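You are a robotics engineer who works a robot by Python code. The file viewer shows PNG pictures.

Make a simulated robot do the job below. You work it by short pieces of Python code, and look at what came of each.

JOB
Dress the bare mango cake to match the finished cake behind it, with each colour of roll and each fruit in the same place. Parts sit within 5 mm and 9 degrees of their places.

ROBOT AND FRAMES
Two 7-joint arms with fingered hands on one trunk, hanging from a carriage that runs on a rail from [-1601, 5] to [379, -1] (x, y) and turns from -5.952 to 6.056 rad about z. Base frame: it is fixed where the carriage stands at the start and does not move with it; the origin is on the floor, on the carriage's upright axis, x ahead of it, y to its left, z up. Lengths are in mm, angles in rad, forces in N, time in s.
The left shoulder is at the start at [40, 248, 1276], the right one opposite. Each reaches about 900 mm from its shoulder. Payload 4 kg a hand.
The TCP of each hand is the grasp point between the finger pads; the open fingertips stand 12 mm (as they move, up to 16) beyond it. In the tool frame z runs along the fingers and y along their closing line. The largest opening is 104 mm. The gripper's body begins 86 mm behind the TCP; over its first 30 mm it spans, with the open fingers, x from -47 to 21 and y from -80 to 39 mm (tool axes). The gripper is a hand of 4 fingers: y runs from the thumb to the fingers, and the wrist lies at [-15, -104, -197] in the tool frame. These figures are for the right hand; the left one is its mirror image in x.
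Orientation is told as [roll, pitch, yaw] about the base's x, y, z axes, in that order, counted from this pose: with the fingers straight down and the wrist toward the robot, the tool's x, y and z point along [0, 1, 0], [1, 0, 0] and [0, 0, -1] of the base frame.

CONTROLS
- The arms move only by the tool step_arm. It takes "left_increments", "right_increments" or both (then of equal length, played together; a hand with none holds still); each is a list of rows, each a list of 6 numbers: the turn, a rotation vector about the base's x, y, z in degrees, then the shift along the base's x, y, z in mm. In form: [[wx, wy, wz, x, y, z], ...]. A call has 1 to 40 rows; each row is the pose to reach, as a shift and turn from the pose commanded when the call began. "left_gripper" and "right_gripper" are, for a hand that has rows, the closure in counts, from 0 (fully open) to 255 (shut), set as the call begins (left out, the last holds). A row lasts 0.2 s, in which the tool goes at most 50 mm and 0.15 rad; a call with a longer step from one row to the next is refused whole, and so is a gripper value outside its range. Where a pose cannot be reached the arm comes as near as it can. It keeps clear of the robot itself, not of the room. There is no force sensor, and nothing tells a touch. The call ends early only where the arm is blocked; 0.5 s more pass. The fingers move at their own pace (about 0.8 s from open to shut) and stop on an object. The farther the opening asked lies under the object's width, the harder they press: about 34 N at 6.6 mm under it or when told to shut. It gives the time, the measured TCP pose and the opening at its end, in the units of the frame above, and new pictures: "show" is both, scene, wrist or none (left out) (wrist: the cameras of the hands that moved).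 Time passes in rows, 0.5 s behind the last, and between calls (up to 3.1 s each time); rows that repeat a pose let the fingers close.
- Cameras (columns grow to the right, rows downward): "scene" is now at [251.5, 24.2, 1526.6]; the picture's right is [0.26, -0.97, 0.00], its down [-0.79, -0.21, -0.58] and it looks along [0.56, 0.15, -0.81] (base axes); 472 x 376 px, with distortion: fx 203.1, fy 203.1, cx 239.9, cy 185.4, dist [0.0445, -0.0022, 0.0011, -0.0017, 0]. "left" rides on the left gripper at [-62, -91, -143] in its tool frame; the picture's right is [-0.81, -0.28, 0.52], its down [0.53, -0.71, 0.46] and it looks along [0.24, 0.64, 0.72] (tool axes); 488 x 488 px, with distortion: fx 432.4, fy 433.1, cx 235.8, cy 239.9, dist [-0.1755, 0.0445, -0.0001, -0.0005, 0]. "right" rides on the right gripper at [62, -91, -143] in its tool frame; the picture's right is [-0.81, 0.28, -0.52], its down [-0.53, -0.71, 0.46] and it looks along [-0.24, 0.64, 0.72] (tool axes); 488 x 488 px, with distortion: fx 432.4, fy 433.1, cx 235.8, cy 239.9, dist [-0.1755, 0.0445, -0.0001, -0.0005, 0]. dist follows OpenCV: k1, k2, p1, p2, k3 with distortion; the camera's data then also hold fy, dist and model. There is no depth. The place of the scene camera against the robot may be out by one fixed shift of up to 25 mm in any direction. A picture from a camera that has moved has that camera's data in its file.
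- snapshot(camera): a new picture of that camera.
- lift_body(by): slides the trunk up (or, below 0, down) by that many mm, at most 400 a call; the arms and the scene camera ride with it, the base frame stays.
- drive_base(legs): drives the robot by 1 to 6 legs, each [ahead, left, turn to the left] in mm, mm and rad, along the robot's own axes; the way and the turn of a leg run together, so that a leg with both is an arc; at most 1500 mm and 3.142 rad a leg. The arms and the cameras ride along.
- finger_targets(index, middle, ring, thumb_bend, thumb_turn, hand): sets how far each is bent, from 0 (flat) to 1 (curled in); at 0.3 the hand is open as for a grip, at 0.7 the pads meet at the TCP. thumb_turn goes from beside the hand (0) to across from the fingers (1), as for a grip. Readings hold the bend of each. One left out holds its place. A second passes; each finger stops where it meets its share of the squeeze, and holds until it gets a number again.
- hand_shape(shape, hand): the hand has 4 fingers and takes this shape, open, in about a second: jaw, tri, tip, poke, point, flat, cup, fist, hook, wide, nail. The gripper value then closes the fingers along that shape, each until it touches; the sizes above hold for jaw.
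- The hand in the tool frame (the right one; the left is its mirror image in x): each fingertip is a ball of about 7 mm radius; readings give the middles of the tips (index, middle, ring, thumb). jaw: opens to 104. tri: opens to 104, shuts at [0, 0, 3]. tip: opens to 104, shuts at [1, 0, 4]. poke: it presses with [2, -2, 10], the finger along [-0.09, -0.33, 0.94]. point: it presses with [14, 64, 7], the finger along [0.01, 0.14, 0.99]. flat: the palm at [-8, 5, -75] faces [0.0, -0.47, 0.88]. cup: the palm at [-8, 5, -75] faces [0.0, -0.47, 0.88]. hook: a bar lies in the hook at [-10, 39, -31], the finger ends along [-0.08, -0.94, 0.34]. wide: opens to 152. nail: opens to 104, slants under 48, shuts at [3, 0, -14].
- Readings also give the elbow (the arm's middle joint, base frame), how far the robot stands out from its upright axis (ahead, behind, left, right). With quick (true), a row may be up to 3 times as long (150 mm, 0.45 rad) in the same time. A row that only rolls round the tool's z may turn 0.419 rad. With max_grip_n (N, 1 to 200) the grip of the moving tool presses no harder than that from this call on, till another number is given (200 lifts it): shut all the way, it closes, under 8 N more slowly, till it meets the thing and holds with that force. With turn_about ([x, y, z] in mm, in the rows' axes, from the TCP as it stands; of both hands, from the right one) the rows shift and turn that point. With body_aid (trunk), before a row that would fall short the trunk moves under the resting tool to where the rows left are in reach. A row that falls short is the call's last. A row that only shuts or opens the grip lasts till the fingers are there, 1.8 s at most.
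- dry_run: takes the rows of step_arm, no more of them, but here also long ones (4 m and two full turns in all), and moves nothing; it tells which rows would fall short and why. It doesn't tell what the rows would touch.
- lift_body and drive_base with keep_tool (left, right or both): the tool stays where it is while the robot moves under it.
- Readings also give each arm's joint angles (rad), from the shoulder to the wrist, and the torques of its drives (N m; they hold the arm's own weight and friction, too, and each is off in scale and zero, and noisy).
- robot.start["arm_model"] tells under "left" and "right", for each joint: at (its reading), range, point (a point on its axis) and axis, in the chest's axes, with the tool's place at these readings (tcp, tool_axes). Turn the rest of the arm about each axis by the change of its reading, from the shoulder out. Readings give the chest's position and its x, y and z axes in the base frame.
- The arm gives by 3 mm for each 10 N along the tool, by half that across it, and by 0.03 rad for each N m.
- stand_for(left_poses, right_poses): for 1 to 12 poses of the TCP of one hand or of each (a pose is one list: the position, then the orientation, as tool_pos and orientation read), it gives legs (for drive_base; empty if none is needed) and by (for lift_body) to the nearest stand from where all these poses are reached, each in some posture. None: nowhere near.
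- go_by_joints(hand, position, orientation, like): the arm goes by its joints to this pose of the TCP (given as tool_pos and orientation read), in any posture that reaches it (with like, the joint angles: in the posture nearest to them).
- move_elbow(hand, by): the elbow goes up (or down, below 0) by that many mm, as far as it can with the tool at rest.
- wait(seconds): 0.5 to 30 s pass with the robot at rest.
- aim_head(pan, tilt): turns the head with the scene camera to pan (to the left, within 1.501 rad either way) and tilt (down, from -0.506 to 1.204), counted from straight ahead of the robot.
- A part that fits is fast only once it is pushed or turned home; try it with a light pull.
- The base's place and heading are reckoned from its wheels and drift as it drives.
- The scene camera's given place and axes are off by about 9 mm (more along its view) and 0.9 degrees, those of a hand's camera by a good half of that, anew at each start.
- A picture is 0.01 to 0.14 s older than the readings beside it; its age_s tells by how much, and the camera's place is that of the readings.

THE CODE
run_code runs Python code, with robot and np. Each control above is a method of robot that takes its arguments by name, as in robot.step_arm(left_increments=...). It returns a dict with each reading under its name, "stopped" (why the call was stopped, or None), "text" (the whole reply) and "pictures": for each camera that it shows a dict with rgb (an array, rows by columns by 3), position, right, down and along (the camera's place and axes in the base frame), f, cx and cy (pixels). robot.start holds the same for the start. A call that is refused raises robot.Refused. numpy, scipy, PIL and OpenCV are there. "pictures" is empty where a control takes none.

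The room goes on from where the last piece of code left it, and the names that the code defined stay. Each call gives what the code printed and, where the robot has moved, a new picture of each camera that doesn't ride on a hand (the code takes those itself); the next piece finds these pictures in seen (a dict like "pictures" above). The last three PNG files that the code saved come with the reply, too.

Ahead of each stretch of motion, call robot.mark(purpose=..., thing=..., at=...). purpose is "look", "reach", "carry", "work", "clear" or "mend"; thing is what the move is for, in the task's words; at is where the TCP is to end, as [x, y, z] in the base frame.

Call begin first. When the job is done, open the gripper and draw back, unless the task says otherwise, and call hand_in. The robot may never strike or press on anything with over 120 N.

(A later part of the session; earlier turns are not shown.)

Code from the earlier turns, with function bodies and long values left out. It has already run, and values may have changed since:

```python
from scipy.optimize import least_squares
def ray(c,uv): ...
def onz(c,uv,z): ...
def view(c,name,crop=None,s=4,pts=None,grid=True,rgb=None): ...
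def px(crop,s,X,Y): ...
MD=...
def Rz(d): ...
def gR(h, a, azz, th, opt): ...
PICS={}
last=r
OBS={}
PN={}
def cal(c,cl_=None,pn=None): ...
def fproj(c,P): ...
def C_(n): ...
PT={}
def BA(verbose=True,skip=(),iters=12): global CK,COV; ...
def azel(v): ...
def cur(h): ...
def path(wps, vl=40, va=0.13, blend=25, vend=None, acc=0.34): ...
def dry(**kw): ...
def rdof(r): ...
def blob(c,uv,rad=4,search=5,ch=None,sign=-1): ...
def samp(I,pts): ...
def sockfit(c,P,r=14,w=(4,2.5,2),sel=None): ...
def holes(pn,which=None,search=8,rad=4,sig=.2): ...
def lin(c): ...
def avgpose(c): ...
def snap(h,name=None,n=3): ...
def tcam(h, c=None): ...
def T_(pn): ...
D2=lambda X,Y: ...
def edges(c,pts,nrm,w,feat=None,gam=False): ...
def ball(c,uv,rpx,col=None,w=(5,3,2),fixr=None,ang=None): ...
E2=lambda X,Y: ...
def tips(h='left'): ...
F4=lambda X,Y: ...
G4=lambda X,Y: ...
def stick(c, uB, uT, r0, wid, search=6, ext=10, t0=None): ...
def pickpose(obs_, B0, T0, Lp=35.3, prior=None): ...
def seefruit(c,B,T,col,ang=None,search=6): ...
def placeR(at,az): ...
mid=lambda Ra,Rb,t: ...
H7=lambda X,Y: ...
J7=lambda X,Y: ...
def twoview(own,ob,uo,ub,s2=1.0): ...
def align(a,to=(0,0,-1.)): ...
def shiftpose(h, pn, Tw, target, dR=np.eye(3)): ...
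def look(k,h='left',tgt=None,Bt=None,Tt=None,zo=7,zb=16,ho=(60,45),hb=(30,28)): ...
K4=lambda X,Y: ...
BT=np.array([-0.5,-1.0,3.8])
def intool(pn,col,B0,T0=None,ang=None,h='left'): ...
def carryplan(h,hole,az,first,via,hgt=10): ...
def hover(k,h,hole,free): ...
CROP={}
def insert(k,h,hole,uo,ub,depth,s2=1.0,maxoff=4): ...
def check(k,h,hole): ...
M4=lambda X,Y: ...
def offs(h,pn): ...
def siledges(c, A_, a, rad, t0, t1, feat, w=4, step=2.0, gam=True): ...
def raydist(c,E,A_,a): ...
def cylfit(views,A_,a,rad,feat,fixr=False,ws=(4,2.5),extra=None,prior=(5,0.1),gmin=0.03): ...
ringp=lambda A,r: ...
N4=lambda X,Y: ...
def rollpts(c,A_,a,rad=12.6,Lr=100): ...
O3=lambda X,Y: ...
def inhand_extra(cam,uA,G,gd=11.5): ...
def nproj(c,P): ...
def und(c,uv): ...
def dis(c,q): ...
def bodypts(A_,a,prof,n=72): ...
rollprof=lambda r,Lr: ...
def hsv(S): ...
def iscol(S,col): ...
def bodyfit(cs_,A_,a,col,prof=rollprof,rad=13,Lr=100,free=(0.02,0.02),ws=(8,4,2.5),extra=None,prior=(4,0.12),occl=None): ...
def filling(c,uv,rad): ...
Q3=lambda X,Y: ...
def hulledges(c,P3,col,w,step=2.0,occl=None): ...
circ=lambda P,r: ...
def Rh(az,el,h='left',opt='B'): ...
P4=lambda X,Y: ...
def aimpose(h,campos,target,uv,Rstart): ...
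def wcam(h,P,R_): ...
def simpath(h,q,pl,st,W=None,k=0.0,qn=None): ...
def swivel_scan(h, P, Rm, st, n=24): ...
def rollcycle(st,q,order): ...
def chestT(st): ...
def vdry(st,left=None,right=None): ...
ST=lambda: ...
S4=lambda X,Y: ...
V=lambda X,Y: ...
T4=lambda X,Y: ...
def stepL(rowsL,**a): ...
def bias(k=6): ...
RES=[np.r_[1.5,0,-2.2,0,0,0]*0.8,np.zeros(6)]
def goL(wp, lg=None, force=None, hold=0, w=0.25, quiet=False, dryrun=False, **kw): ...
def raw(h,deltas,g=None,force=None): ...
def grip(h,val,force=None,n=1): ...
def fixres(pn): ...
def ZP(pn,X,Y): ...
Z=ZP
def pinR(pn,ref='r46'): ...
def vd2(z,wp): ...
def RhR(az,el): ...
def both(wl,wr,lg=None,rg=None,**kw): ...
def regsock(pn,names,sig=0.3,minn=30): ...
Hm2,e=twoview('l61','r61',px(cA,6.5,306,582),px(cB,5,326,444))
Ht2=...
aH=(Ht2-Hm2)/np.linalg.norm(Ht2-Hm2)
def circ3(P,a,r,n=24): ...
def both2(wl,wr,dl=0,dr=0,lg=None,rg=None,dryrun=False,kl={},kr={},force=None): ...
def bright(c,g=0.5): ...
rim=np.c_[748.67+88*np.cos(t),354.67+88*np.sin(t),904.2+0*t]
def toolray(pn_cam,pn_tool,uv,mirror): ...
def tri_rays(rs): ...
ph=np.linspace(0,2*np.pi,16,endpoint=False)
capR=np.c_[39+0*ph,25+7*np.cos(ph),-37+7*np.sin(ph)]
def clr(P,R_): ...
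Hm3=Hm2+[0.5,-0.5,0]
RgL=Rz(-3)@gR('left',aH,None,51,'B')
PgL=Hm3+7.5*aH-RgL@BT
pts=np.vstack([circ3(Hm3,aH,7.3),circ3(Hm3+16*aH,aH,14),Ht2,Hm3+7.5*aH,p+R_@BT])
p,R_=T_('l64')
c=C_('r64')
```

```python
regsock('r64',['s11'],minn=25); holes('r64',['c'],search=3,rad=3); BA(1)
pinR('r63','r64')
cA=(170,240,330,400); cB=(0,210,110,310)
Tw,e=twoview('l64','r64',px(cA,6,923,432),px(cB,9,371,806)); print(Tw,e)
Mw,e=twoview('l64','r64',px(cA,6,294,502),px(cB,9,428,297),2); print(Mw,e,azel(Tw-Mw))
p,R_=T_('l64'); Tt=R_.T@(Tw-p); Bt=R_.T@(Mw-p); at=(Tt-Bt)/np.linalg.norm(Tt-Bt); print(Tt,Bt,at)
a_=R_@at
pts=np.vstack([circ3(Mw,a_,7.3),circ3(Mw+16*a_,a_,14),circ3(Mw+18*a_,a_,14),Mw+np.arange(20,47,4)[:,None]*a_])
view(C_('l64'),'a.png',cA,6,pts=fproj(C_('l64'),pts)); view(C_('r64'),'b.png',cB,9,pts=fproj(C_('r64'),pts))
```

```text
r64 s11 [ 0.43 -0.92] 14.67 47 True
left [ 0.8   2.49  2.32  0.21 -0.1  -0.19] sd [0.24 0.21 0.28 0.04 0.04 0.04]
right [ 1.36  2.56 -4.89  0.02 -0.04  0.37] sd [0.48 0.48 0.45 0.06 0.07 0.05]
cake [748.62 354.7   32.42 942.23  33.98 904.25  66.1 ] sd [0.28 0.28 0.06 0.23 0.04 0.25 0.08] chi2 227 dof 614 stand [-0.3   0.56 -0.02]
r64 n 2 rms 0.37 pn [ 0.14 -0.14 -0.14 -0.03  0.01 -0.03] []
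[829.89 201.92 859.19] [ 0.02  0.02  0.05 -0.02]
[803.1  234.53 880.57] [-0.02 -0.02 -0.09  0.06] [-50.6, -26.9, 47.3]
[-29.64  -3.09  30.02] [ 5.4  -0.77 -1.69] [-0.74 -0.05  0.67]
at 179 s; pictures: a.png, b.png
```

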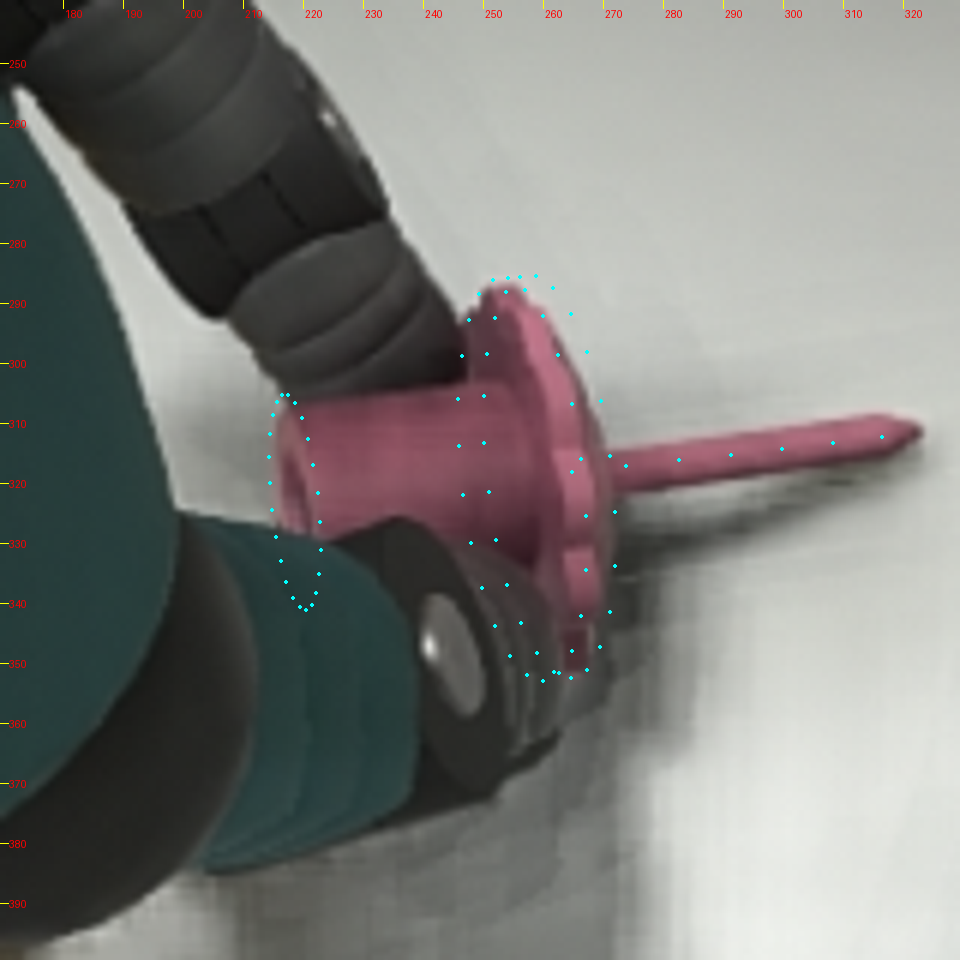

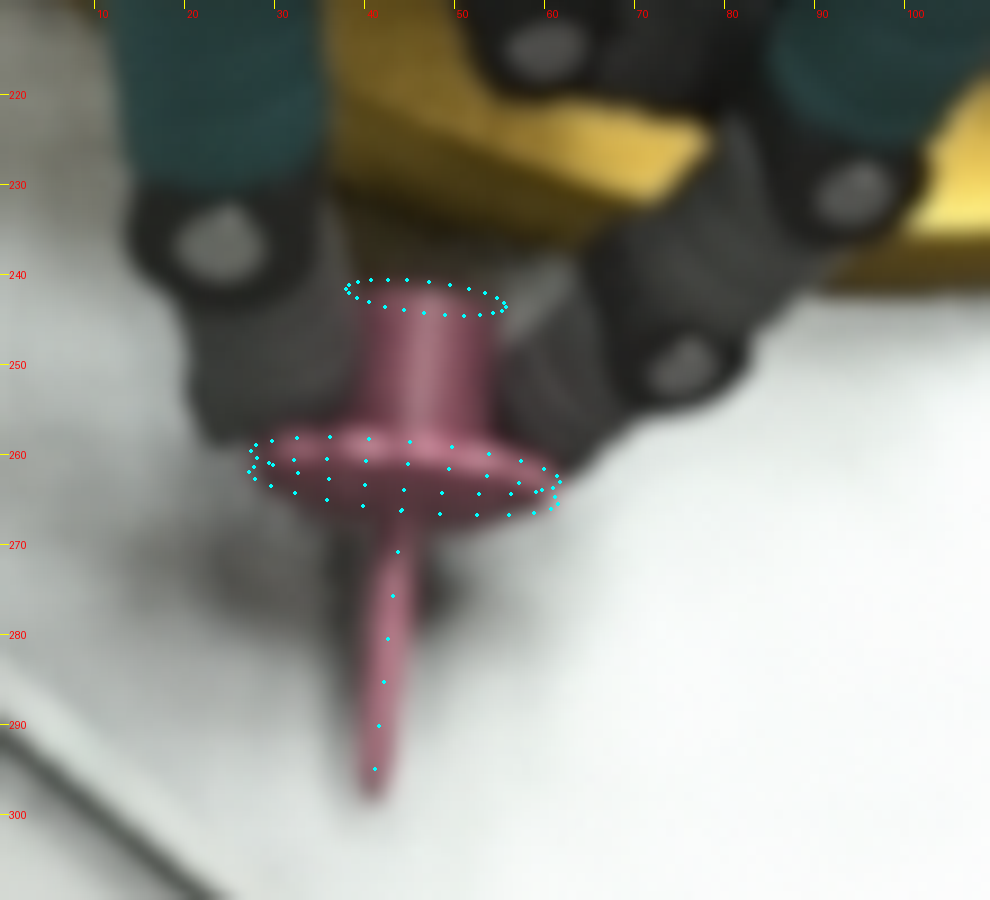

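```python
Tw=np.ravel(onz(C_('l64'),px(cA,6,923,432),862.0)); Tt=R_.T@(Tw-p); Bt=R_.T@(Mw+[0.3,-0.3,0]-p); at=(Tt-Bt)/np.linalg.norm(Tt-Bt); print(Tw,Tt,Bt,at,np.linalg.norm(Tt-Bt))
Rp=placeR(at,72); Pp=PT['c']+[0,0,7]-Rp@Tt; print(Pp)
p0,R0_=cur('left')
wp=[(p0+[3,-4,30],R0_),(p0+[3,0,115],mid(R0_,Rp,0.3)),(Pp+[14,-32,38],mid(R0_,Rp,0.85)),(Pp+[0,0,24],Rp),(Pp,Rp)]
pl=path([cur('left')]+wp,vend=0.12)
for P,Rr in pl: t_=P+Rr@Tt; print(np.round(t_[2]),np.round(np.hypot(*(t_-PT['c'])[:2])),np.round(clr(P,Rr)),end=' | ')
print(goL(wp,dryrun=True,vend=0.12))
```

```text
[828.68 201.13 862.  ] [-30.15  -4.52  27.24] [ 4.99 -0.75 -1.58] [-0.77 -0.08  0.63] 45.60317670229919
[749.26 352.53 990.05]
874.0 175.0 7.0 | 899.0 177.0 35.0 | 921.0 174.0 66.0 | 943.0 171.0 97.0 | 962.0 165.0 124.0 | 968.0 147.0 135.0 | 971.0 128.0 144.0 | 974.0 108.0 152.0 | 978.0 87.0 160.0 | 982.0 68.0 167.0 | 985.0 51.0 172.0 | 985.0 35.0 172.0 | 980.0 20.0 168.0 | 975.0 8.0 163.0 | 963.0 1.0 151.0 | 954.0 0.0 142.0 | 949.0 0.0 137.0 | True
at 179 s; pictures: scene
```

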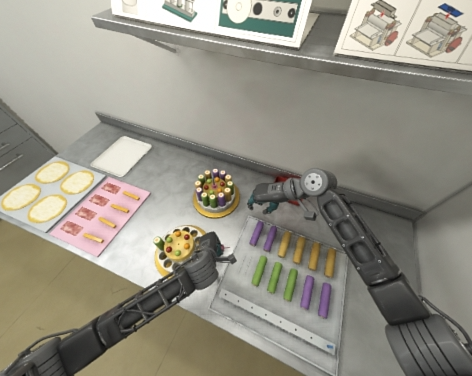

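```python
robot.mark(purpose='carry',thing='pink candle holder',at=[float(v) for v in Pp-[0,0,21]])
goL(wp,vend=0.12)
look(65); pinR('r65','r64')
regsock('l65',['s%d'%j for j in range(12)],minn=40)
p,R_=T_('l65'); c=C_('l65'); view(c,'a.png',None,2,pts=fproj(c,[PT['c'],p+R_@Tt,p+R_@Bt]))
c=C_('r65'); view(c,'b.png',(60,40,150,130),11,pts=fproj(c,[PT['c'],p+R_@Tt,p+R_@Bt]))
```

```text
t 182.7 rows 17 err [ 0.24 -0.83  0.25] [ 0.19 -0.    0.04] w 10.4 elbow [403.9, 519.8, 1195.7] q [0.241, 1.038, -1.07, 2.267, -0.443, -1.466, 0.648]
l65 s0 [1.3  0.99] 14.86 26 False
l65 s1 [-0.75 -0.39] 13.99 31 False
l65 s2 [-2.12  1.03] 15.62 22 False
l65 s3 [0.14 4.57] 14.29 19 False
l65 s4 [-0.89  2.37] 14.88 54 True
l65 s5 [-1.58  2.4 ] 14.87 28 False
s6 OpenCV(4.12.0) /io/opencv/modules/calib3d/src/undistort.dispatch.cpp:347: error: (-215:Assertion failed) CV_IS_MAT(_src) && CV_IS_MAT(_dst) && (_src->rows == 1 || _src->cols == 1) && (_dst->rows == 1 || _dst->cols == 1) && _src->cols + _src->rows - 1 == _dst->rows + _dst->cols - 1 && (CV_MAT_TYPE(_src->type) == CV_32FC2 || CV_MAT_TYPE(_src->type) == CV_64FC2) && (CV_MAT_TYPE(_dst->type) == CV_32FC2 || CV_MAT_TYPE(_dst->type) == CV_64FC2) in function 'cvUndistortPointsInternal'

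s7 OpenCV(4.12.0) /io/opencv/modules/calib3d/src/undistort.dispatch.cpp:347: error: (-215:Assertion failed) CV_IS_MAT(_src) && CV_IS_MAT(_dst) && (_src->rows == 1 || _src->cols == 1) && (_dst->rows == 1 || _dst->cols == 1) && _src->cols + _src->rows - 1 == _dst->rows + _dst->cols - 1 && (CV_MAT_TYPE(_src->type) == CV_32FC2 || CV_MAT_TYPE(_src->type) == CV_64FC2) && (CV_MAT_TYPE(_dst->type) == CV_32FC2 || CV_MAT_TYPE(_dst->type) == CV_64FC2) in function 'cvUndistortPointsInternal'

l65 s8 [-2.5   3.56] 14.81 30 False
l65 s9 [-1.86  3.8 ] 14.89 68 True
l65 s10 [-1.28  3.52] 14.85 56 True
l65 s11 [-0.92  4.25] 15.41 22 False
at 183 s; pictures: scene, a.png, b.png
```

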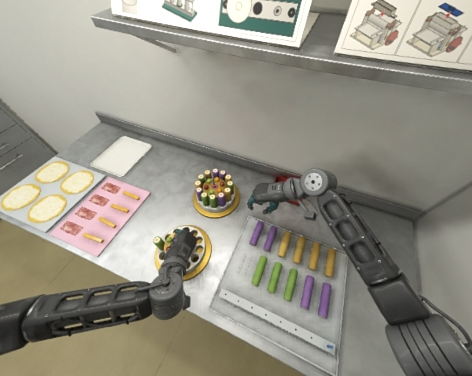

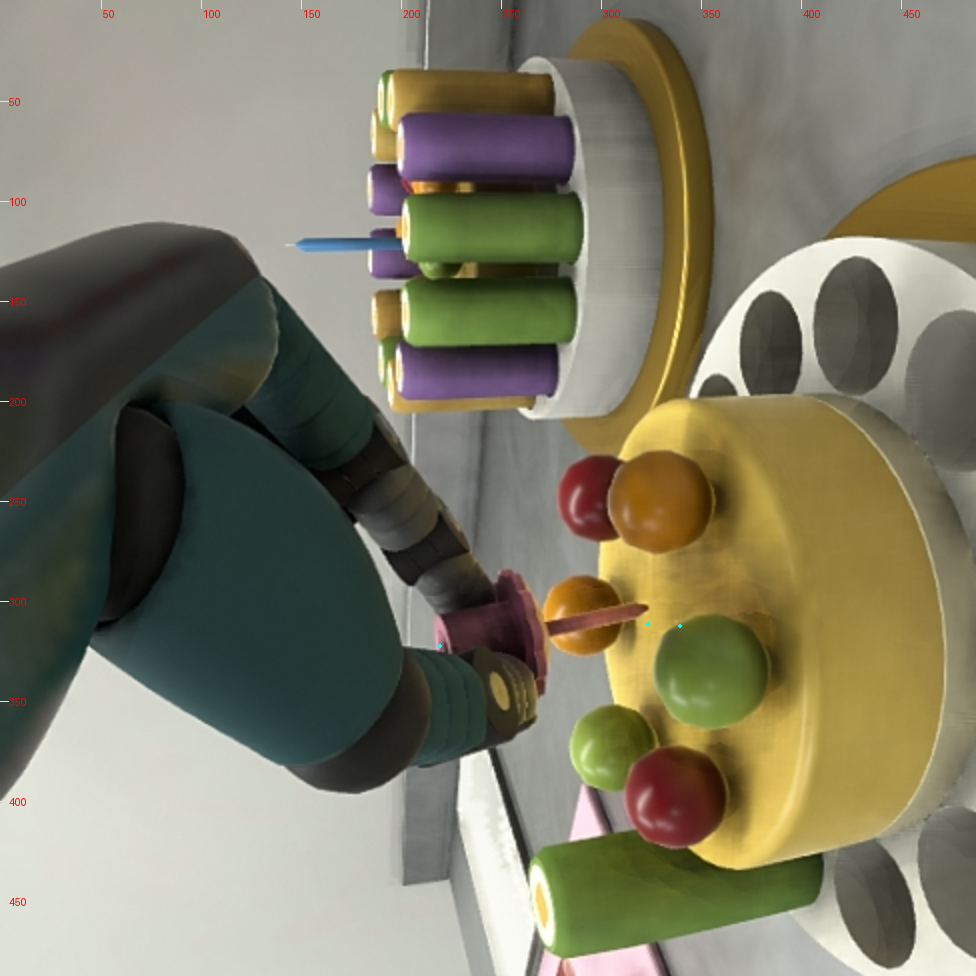

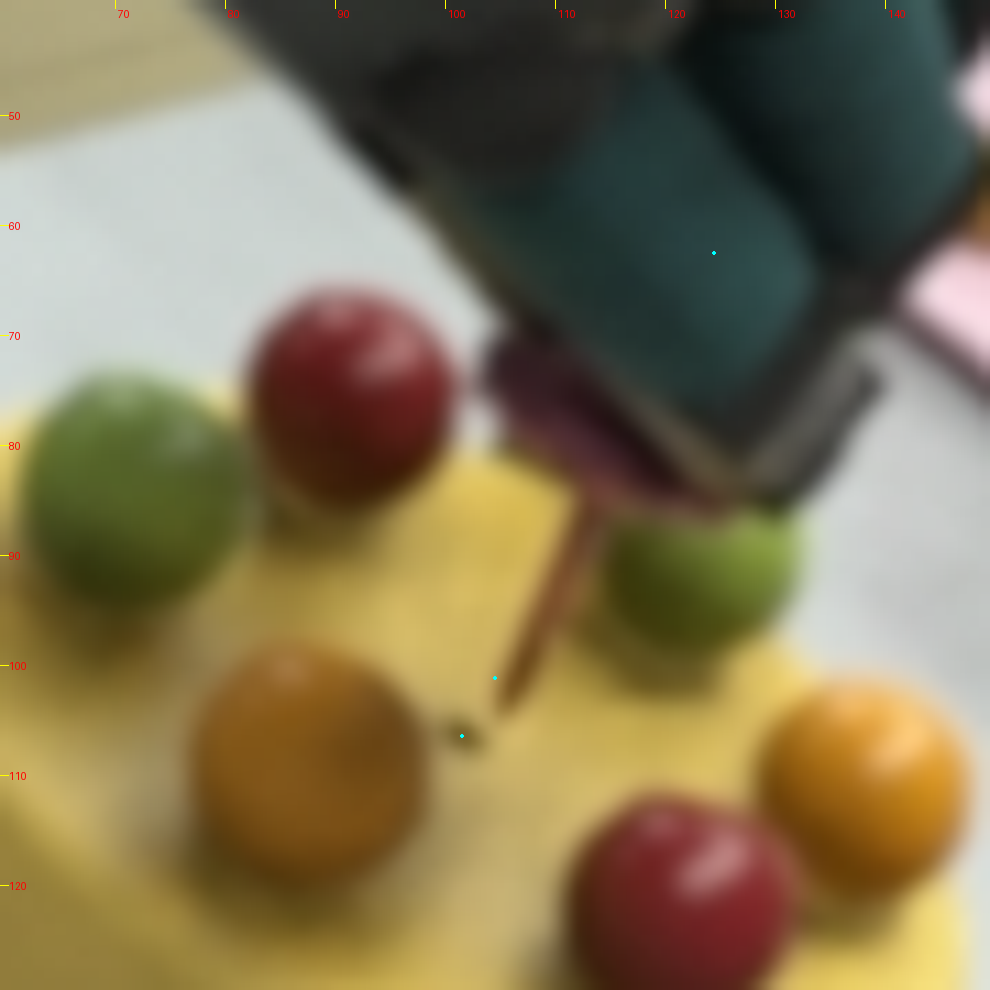

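```python
def pnp(pn,obs,sp=1.0,sr=0.002,verb=True):
    P=np.array([o[0] for o in obs]); U=np.array([o[1] for o in obs]); S=np.array([o[2] for o in obs])
    f=lambda x:np.r_[((fproj(cal(PICS[pn],None,x),P)-U)/S[:,None]).ravel(),x[:3]/sp,x[3:]/sr]
    s=least_squares(f,np.zeros(6),x_scale=[1,1,1,.002,.002,.002],loss='soft_l1',f_scale=2); PN[pn]=s.x
    if verb: print(pn,'pn',s.x[:3],np.degrees(s.x[3:]),'res px',np.round(np.linalg.norm(fproj(C_(pn),P)-U,axis=1),2))
def socks(pn,names,minn=36,verb=True,extra=(),it=2):
    for _ in range(it):
        obs=list(extra); got=[]
        for n in names:
            c=C_(pn); u0=fproj(c,PT[n])[0]
            if not(0<u0[0]<488 and 0<u0[1]<488): continue
            try: u,r_,k,E=sockfit(c,PT[n],14.85)
            except Exception: continue
            if k>=minn and abs(r_-14.85)<0.35 and np.linalg.norm(u-u0)<7: obs.append((PT[n],u,0.3 if k>50 else 0.5)); got.append((n,int(k)))
        if obs: pnp(pn,obs,verb=verb and _==it-1)
    if verb: print(got)
    return got
for n in OBS: OBS[n].pop('l65',None)
socks('l65',['s4','s5','s8','s9','s10'],minn=28)
p,R_=T_('l65'); c=C_('l65'); CROP['l65']=((205,275,365,365),6.2); view(c,'a.png',*CROP['l65'],pts=fproj(c,[PT['c'],p+R_@Tt,p+R_@Bt]),rgb=bright(c,0.8))
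c=C_('r65'); CROP['r65']=((88,70,128,116),22); view(c,'b.png',*CROP['r65'],pts=fproj(c,[PT['c'],p+R_@Tt,p+R_@Bt]))
```

```text
l65 pn [-0.3  -1.41 -0.16] [ 0.06  0.05 -0.2 ] res px [0.17 0.07 0.4  0.13 0.12]
[('s4', 54), ('s5', 28), ('s8', 29), ('s9', 68), ('s10', 56)]
at 183 s; pictures: a.png, b.png
```

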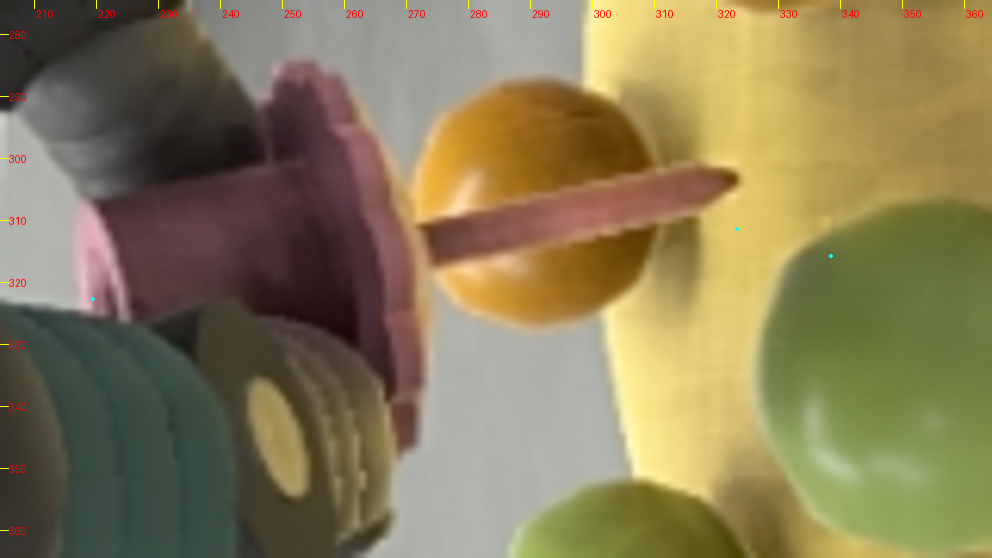

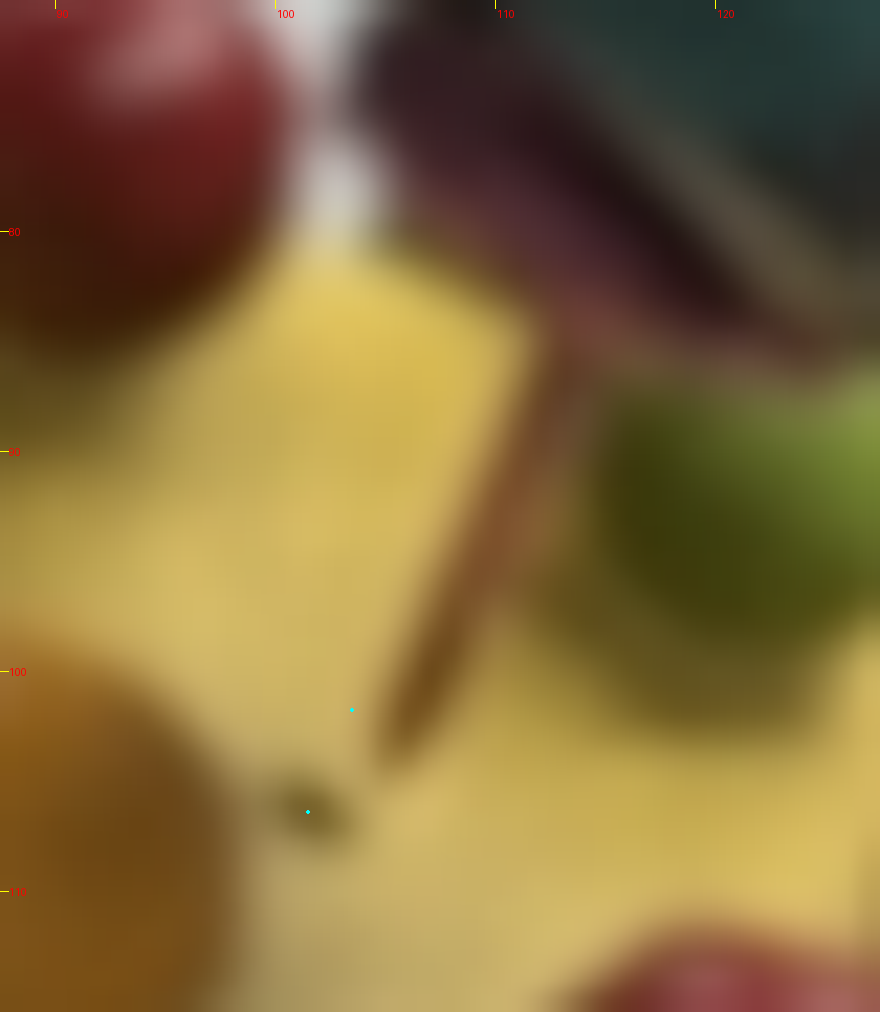

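```python
def plane(pn,u1,u2):
    c=C_(pn); n=np.cross(np.ravel(ray(c,u1)),np.ravel(ray(c,u2))); return n/np.linalg.norm(n)
Tw,e=twoview('l65','r65',Z('l65',741,178),Z('r65',386,787)); print(Tw-PT['c'],e)
a_=np.cross(plane('l65',Z('l65',432,245),Z('l65',700,185)),plane('r65',Z('r65',568,350),Z('r65',405,742))); a_/=np.linalg.norm(a_); a_*=-np.sign(a_[2]); print(a_,azel(a_))
print('angle between views',np.degrees(np.arccos(np.ravel(ray(C_('l65'),Z('l65',741,178)))@np.ravel(ray(C_('r65'),Z('r65',386,787))))), 'planes',np.degrees(np.arccos(plane('l65',Z('l65',432,245),Z('l65',700,185))@plane('r65',Z('r65',568,350),Z('r65',405,742)))))
p,R_=T_('l65'); G=p+R_@[-1.2,-2,3.5]; print(azel(Tw-G),R_.T@(Tw-p))
Mw=Tw-46.5*a_
pts=np.vstack([circ3(Mw,a_,7.3),circ3(Mw+16*a_,a_,14),Mw+np.arange(20,47,4)[:,None]*a_])
view(C_('l65'),'a.png',*CROP['l65'],pts=fproj(C_('l65'),pts),rgb=bright(C_('l65'),0.8))
```

```text
[ 4.31 -4.4   6.09] [-0.12  0.07 -0.19  0.24]
[ 0.09 -0.05 -0.99] [-27.9, -83.9, 1.0]
angle between views 60.555676299563345 planes 68.07287316558785
[-21.3, -83.7, 39.1] [-31.85  -0.89  27.81]
at 183 s; pictures: a.png
```

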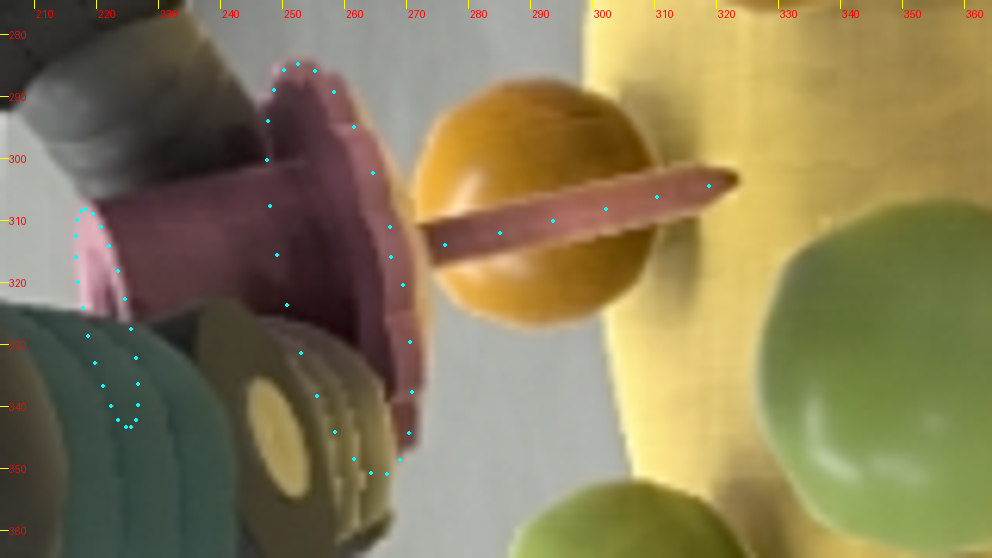

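```python
fixres('l65')
p,R_=T_('l65'); Tt=R_.T@(Tw-p); at=R_.T@a_; Bt=Tt-46.5*at
Rp=Rz(8)@align(a_)@R_; Pp=PT['c']+[0,0,3.5]-Rp@Tt; print(azel(Rp[:,2]),Pp-p)
goL([(Pp,Rp)],w=0.6)
look(66); pinR('r66','r64')
socks('l66',['s4','s5','s8','s9','s10'],minn=28)
p,R_=T_('l66'); c=C_('l66'); print(p+R_@Tt-PT['c']); CROP['l66']=((290,275,360,335),14); view(c,'a.png',*CROP['l66'],pts=fproj(c,[PT['c'],p+R_@Tt,p+R_@Bt]))
c=C_('r66'); CROP['r66']=((88,76,124,116),24); view(c,'b.png',*CROP['r66'],pts=fproj(c,[PT['c'],p+R_@Tt,p+R_@Bt]))
```

```text
[84.7, -37.7, 1.0] [ 0.04  2.49 -2.61]
t 183.9 rows 4 err [-0.6   0.88 -0.01] [ 0.1  -0.25 -0.08] w 10.3 elbow [426.7, 500.9, 1173.2] q [0.302, 0.923, -1.065, 2.204, -0.354, -1.648, 0.555]
l66 pn [ 0.21 -1.27 -0.1 ] [ 0.05  0.08 -0.23] res px [0.16 0.17 0.19 0.13 0.13]
[('s4', 53), ('s5', 37), ('s8', 31), ('s9', 60), ('s10', 63)]
[ 0.24 -1.06  3.39]
at 184 s; pictures: scene, a.png, b.png
```

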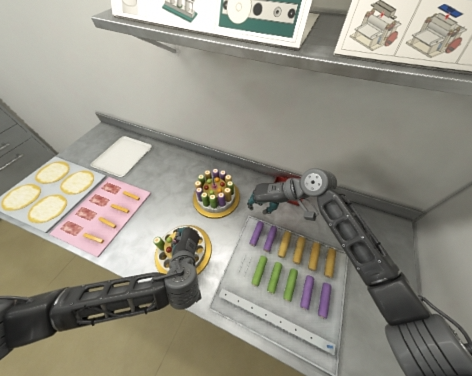

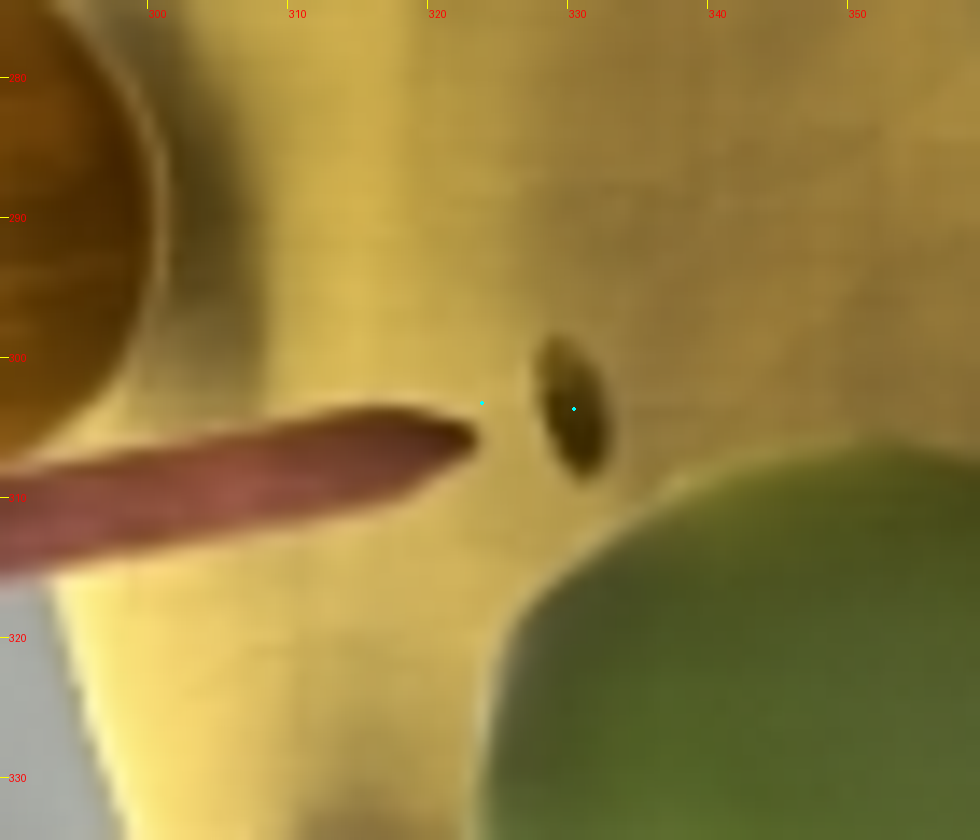

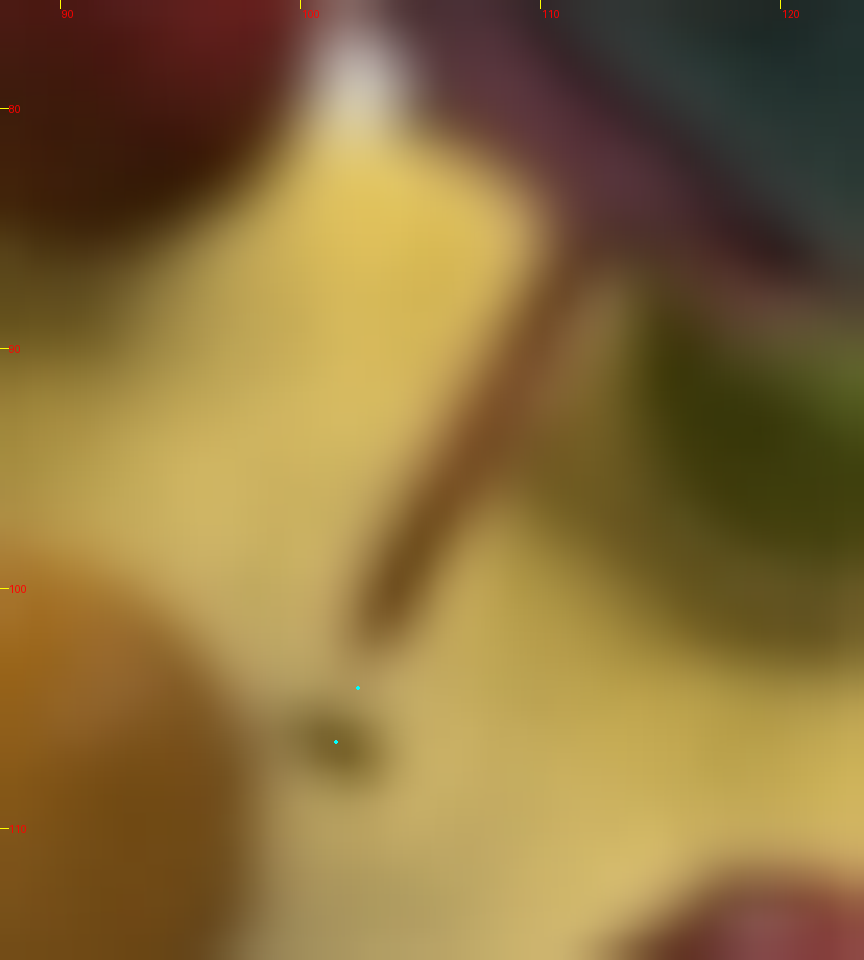

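```python
Tw,e=twoview('l66','r66',Z('l66',481,439),Z('r66',360,668)); print(Tw-PT['c'],e)
print('thumb cap',tri_rays([toolray('l64','l64',px(cA,6,455,655),False),toolray('r64','l64',px(cB,9,220,245),False)]))
print('thumb cap open',tri_rays([toolray('l61','r61',(418,335.6),True),toolray('r62','l62',(13.2,234),False),toolray('l62','l62',(251.8,370.3),False)]))
o,d=toolray('r64','l64',px(cB,9,683,370),False); print('index DIP closed',o+d*(-18.5-o[0])/d[0])
o,d=toolray('r64','l64',px(cB,9,853,193),False); print('index PIP closed',o+d*(-20-o[0])/d[0])
```

```text
[-0.44 -0.16  3.56] [-0.02  0.01 -0.03  0.04]
thumb cap (array([ -7.92, -24.08, -14.78]), [np.float64(0.007303730003323279), np.float64(0.007303730003317889)])
thumb cap open (array([ -8.69, -33.03, -16.93]), [np.float64(0.7756522243700816), np.float64(0.5935561676296894), np.float64(0.35487113014214494)])
index DIP closed [-18.5   15.81 -14.77]
index PIP closed [-20.    24.34 -37.24]
at 184 s; pictures: none, as the robot has not moved
```

```python
insert(66,'left','c',(481,439),(360,668),15)
look(67); pinR('r67','r64'); socks('l67',['s4','s5','s8','s9','s10'],minn=28)
p,R_=T_('l67'); c=C_('l67'); print(p+R_@Tt-PT['c']); view(c,'a.png',(190,240,370,400),5.5,pts=fproj(c,[PT['c'],p+R_@Tt,p+R_@Bt]))
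c=C_('r67'); view(c,'b.png',(60,50,150,135),10,pts=fproj(c,[PT['c']]))
```

```text
tip - hole [-0.44 -0.16  3.56] [-0.02  0.01 -0.03  0.04]
t 185.7 moved [  0.8   0.3 -18.3] asked [  0.44   0.16 -18.56] w 10.3
l67 pn [-0.15 -1.16  0.01] [ 0.04  0.05 -0.25] res px [0.09 0.09 0.2  0.12 0.16]
[('s4', 53), ('s5', 62), ('s8', 53), ('s9', 58), ('s10', 63)]
[  1.13  -0.29 -14.89]
at 186 s; pictures: scene, a.png, b.png
```

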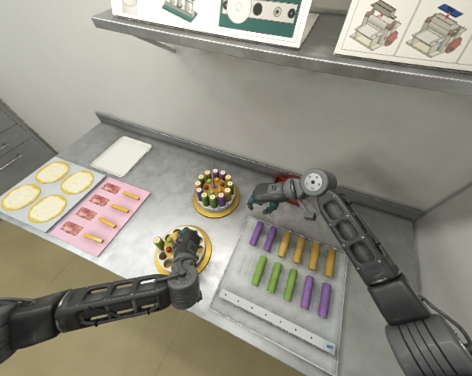

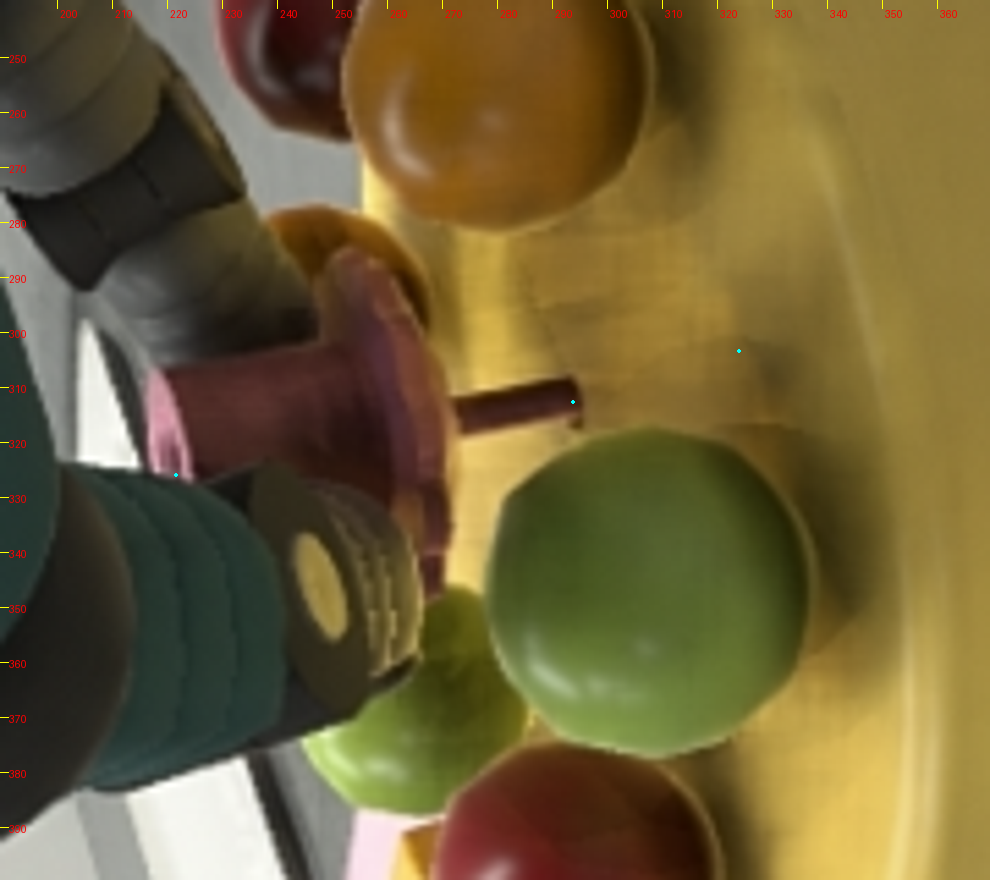

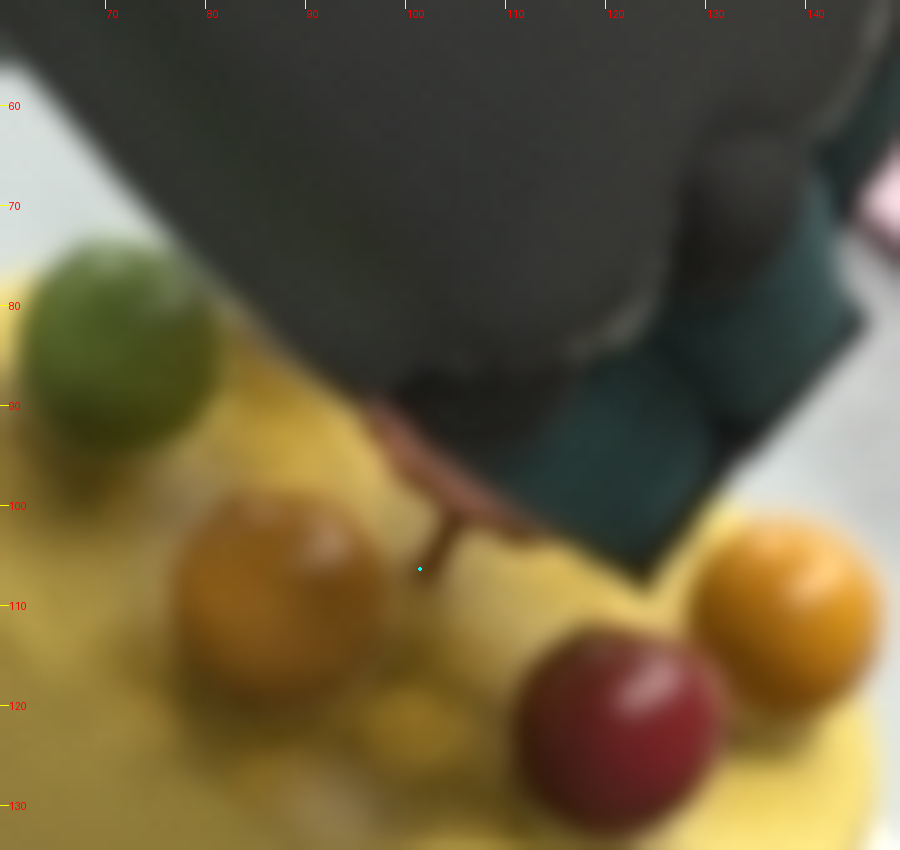

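```python
robot.mark(purpose='clear',thing='pink candle holder',at=[float(v) for v in cur('left')[0]])
grip('left',196)
look(68); pinR('r68','r64'); socks('l68',['s4','s5','s8','s9','s10'],minn=28)
c=C_('l68'); up=np.array([0,0,1.]); pts=np.vstack([circ3(PT['c']+up*18.5,up,7.3),circ3(PT['c']+up*2.5,up,14)])
view(c,'a.png',(190,240,370,400),5.5,pts=fproj(c,pts),rgb=bright(c,0.75))
c=C_('r68'); view(c,'b.png',(60,50,150,135),10,pts=fproj(c,pts))
```

```text
t 187.0 w 25.9 [[0.2, 18.7, 4.8], [7.9, -4.9, -47.8], [24.9, -6.0, -56.7], [0.3, -19.7, 3.3]]
l68 pn [-0.14 -1.19 -0.01] [ 0.04  0.04 -0.24] res px [0.14 0.1  0.18 0.13 0.12]
[('s4', 53), ('s5', 62), ('s8', 53), ('s9', 57), ('s10', 63)]
at 187 s; pictures: scene, a.png, b.png
```

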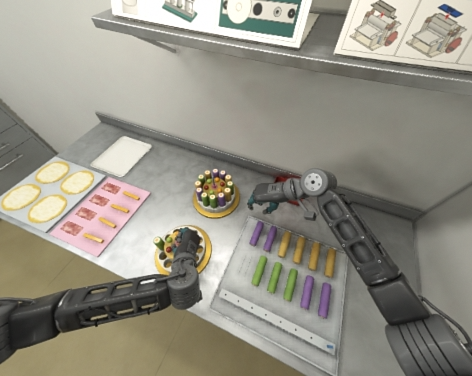

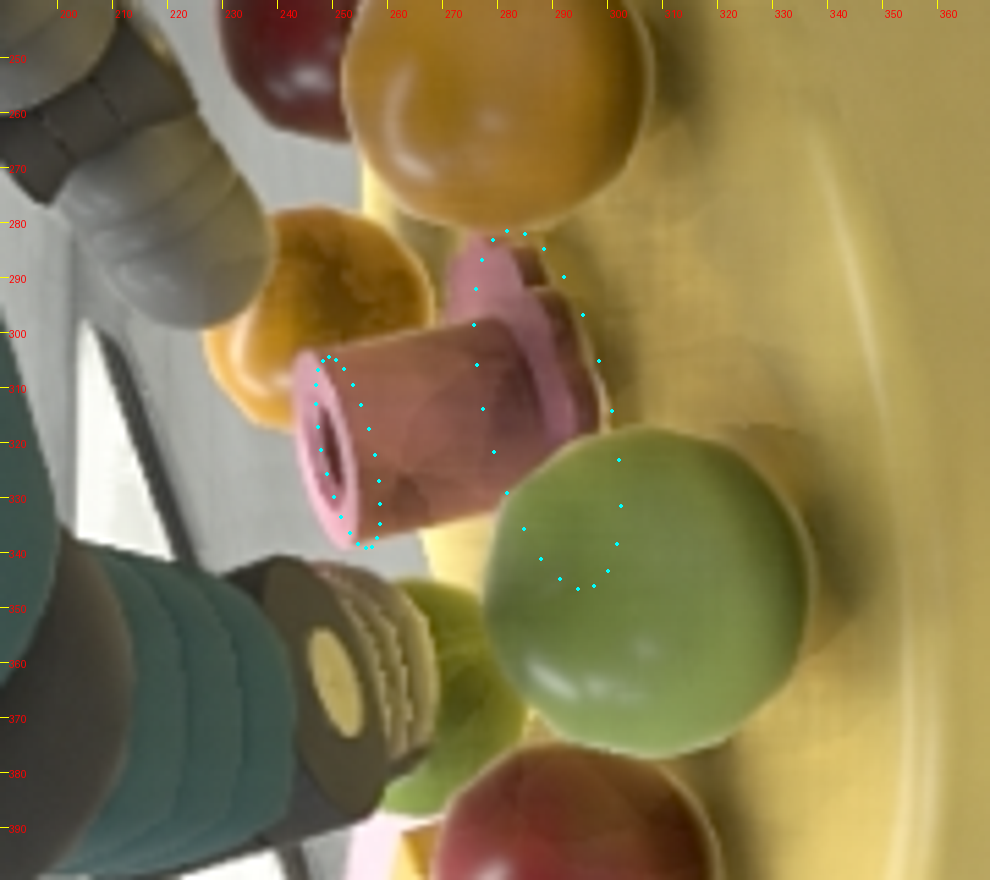

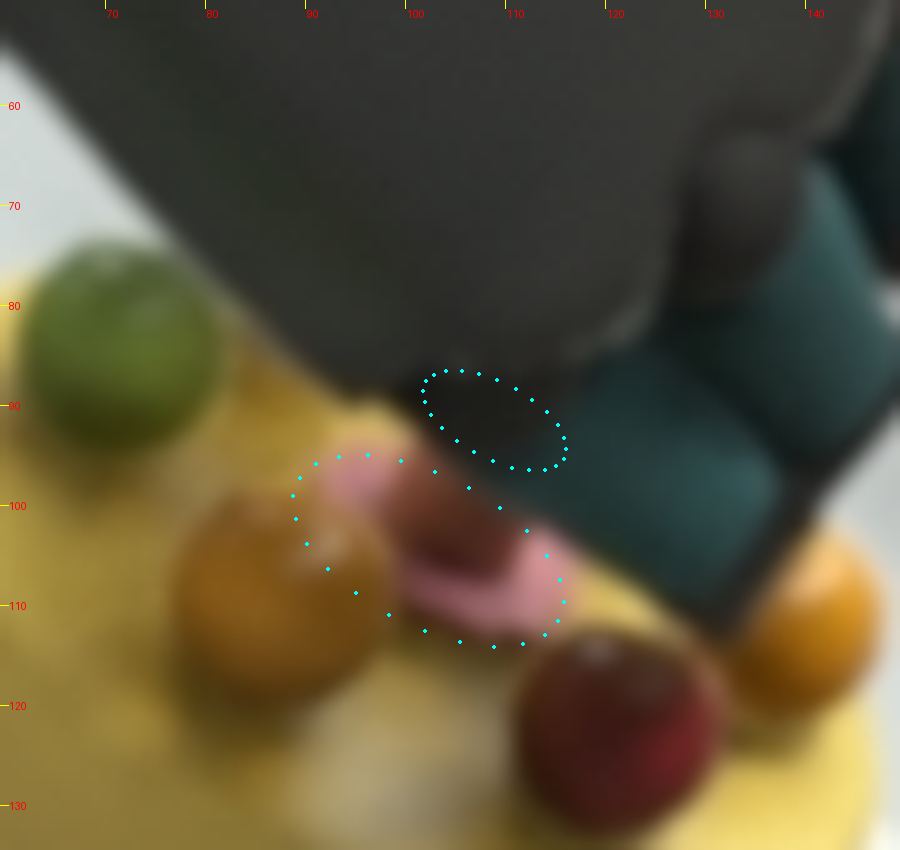

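```python
print({n:(PT[n],list(OBS.get(n,{}))) for n in PT if n.startswith(('c','f','F','w','m')) })
c=C_('l61'); cm=np.array([1008,349,942.2]); view(c,'a.png',(250,0,340,100),9,pts=fproj(c,[cm+[0,0,z] for z in(0,5,20.3,68)]))
p0,R0_=cur('left'); aB=np.array([-1,0,1])/2**.5
Cg=np.array([673.6,-178,920.])
for az in(-75,-60,-45,-30,-15,0,15,30):
    Rg_=placeR(aB,az); Pg_=Cg-Rg_@BT; bk=-Rg_[:,2]
    wp=[(p0+[0,0,35],R0_),(np.array([720,200,1030.]),mid(R0_,Rg_,0.35)),(Pg_+bk*90+[0,20,20],mid(R0_,Rg_,0.95)),(Pg_+bk*40,Rg_),(Pg_,Rg_)]
    sim=simpath('left',last['left_joint angles'],path([cur('left')]+wp),ST()); print(az,goL(wp,dryrun=True),sim[-1][0],sim[-1][1],round(max(s[2] for s in sim),1))
```

```text
{'ct': (array([ 674.24, -178.27,  930.85]), ['r0', 'l42']), 'cb': (array([ 673.46, -177.92,  896.13]), ['s0', 'r0', 'l42']), 'fg1': (array([947.61, 360.36, 972.6 ]), ['l0', 'r1', 'l2', 'l3']), 'fg2': (array([951.65, 326.43, 972.3 ]), ['l0', 'r1', 'l2', 'l3']), 'fp1': (array([961.22, 391.83, 972.41]), ['l0', 'r1', 'l2']), 'fp2': (array([972.15, 299.21, 972.44]), ['l0', 'r1', 'l2', 'l3']), 'fy2': (array([1003.51,  285.74,  972.55]), ['l0', 'r1', 'l2', 'l3']), 'fg3': (array([1037.57,  289.99,  972.39]), ['l0', 'r1', 'l2']), 'fy3': (array([1064.67,  310.49,  972.56]), ['l0', 'r1', 'l2']), 'fp3': (array([1078.51,  341.67,  972.48]), ['l0', 'r1', 'l2']), 'fp4': (array([1074.14,  376.03,  972.39]), ['l0', 's1', 'r1']), 'fy4': (array([1053.33,  402.66,  972.58]), ['l0', 'r1', 'l2']), 'fg4': (array([1022.26,  416.25,  972.61]), ['l0', 'r1', 'l2']), 'fy1': (array([988.08, 411.71, 972.59]), ['l0', 'r1', 'l2']), 'Fg1': (array([1026.32,  382.91,  954.23]), ['l0', 'r1', 'l2']), 'Fr1': (array([1031.75,  323.78,  954.41]), ['l0', 'r1', 'l2']), 'Fo1': (array([1046.62,  355.43,  954.41]), ['s1',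 'r1']), 'Fr2': (array([991.59, 377.92, 954.35]), ['s1', 'r1', 'l2']), 'Fg2': (array([979.69, 347.79, 954.32]), ['s1', 'r1']), 'Fo2': (array([999.63, 320.69, 954.37]), ['s1', 'r1']), 'c': (array([748.62, 354.7 , 942.23]), ['l2', 'r2', 'r4', 'r5', 'l7', 'r7', 'l8', 'r8', 'l11', 'l14', 'r14', 'l22', 'l28', 'r28', 'l29', 'r29', 'l37', 'r37', 'l46', 'l54', 'r64'])}
-75 True [ 1.04  0.11 -1.84  1.45  2.1  -0.7  -2.42] [ 652.38  290.57 1206.2 ] 0.9
-60 True [ 1.61 -0.26 -2.53  1.61  1.27  0.38 -0.81] [ 696.93  188.21 1363.32] 0.2
-45 True [ 1.06  0.18 -1.97  1.72  0.86 -0.26 -0.91] [ 649.5   313.79 1208.52] 0.0
-30 True [ 0.76  0.23 -1.74  1.79  0.34 -0.52 -0.58] [ 588.24  323.11 1138.8 ] 0.0
-15 True [ 0.57  0.2  -1.65  1.81 -0.03 -0.73 -0.3 ] [ 545.56  306.35 1103.06] 0.0
0 True [ 0.47  0.12 -1.64  1.77 -0.29 -0.94 -0.06] [ 520.21  277.41 1084.98] 0.0
15 True [ 0.41  0.01 -1.65  1.69 -0.46 -1.16  0.14] [ 505.67  240.5  1077.36] 0.0
30 True [ 0.36 -0.11 -1.65  1.56 -0.57 -1.37  0.31] [ 494.88  198.56 1077.39] 0.0
at 187 s; pictures: scene, a.png
```

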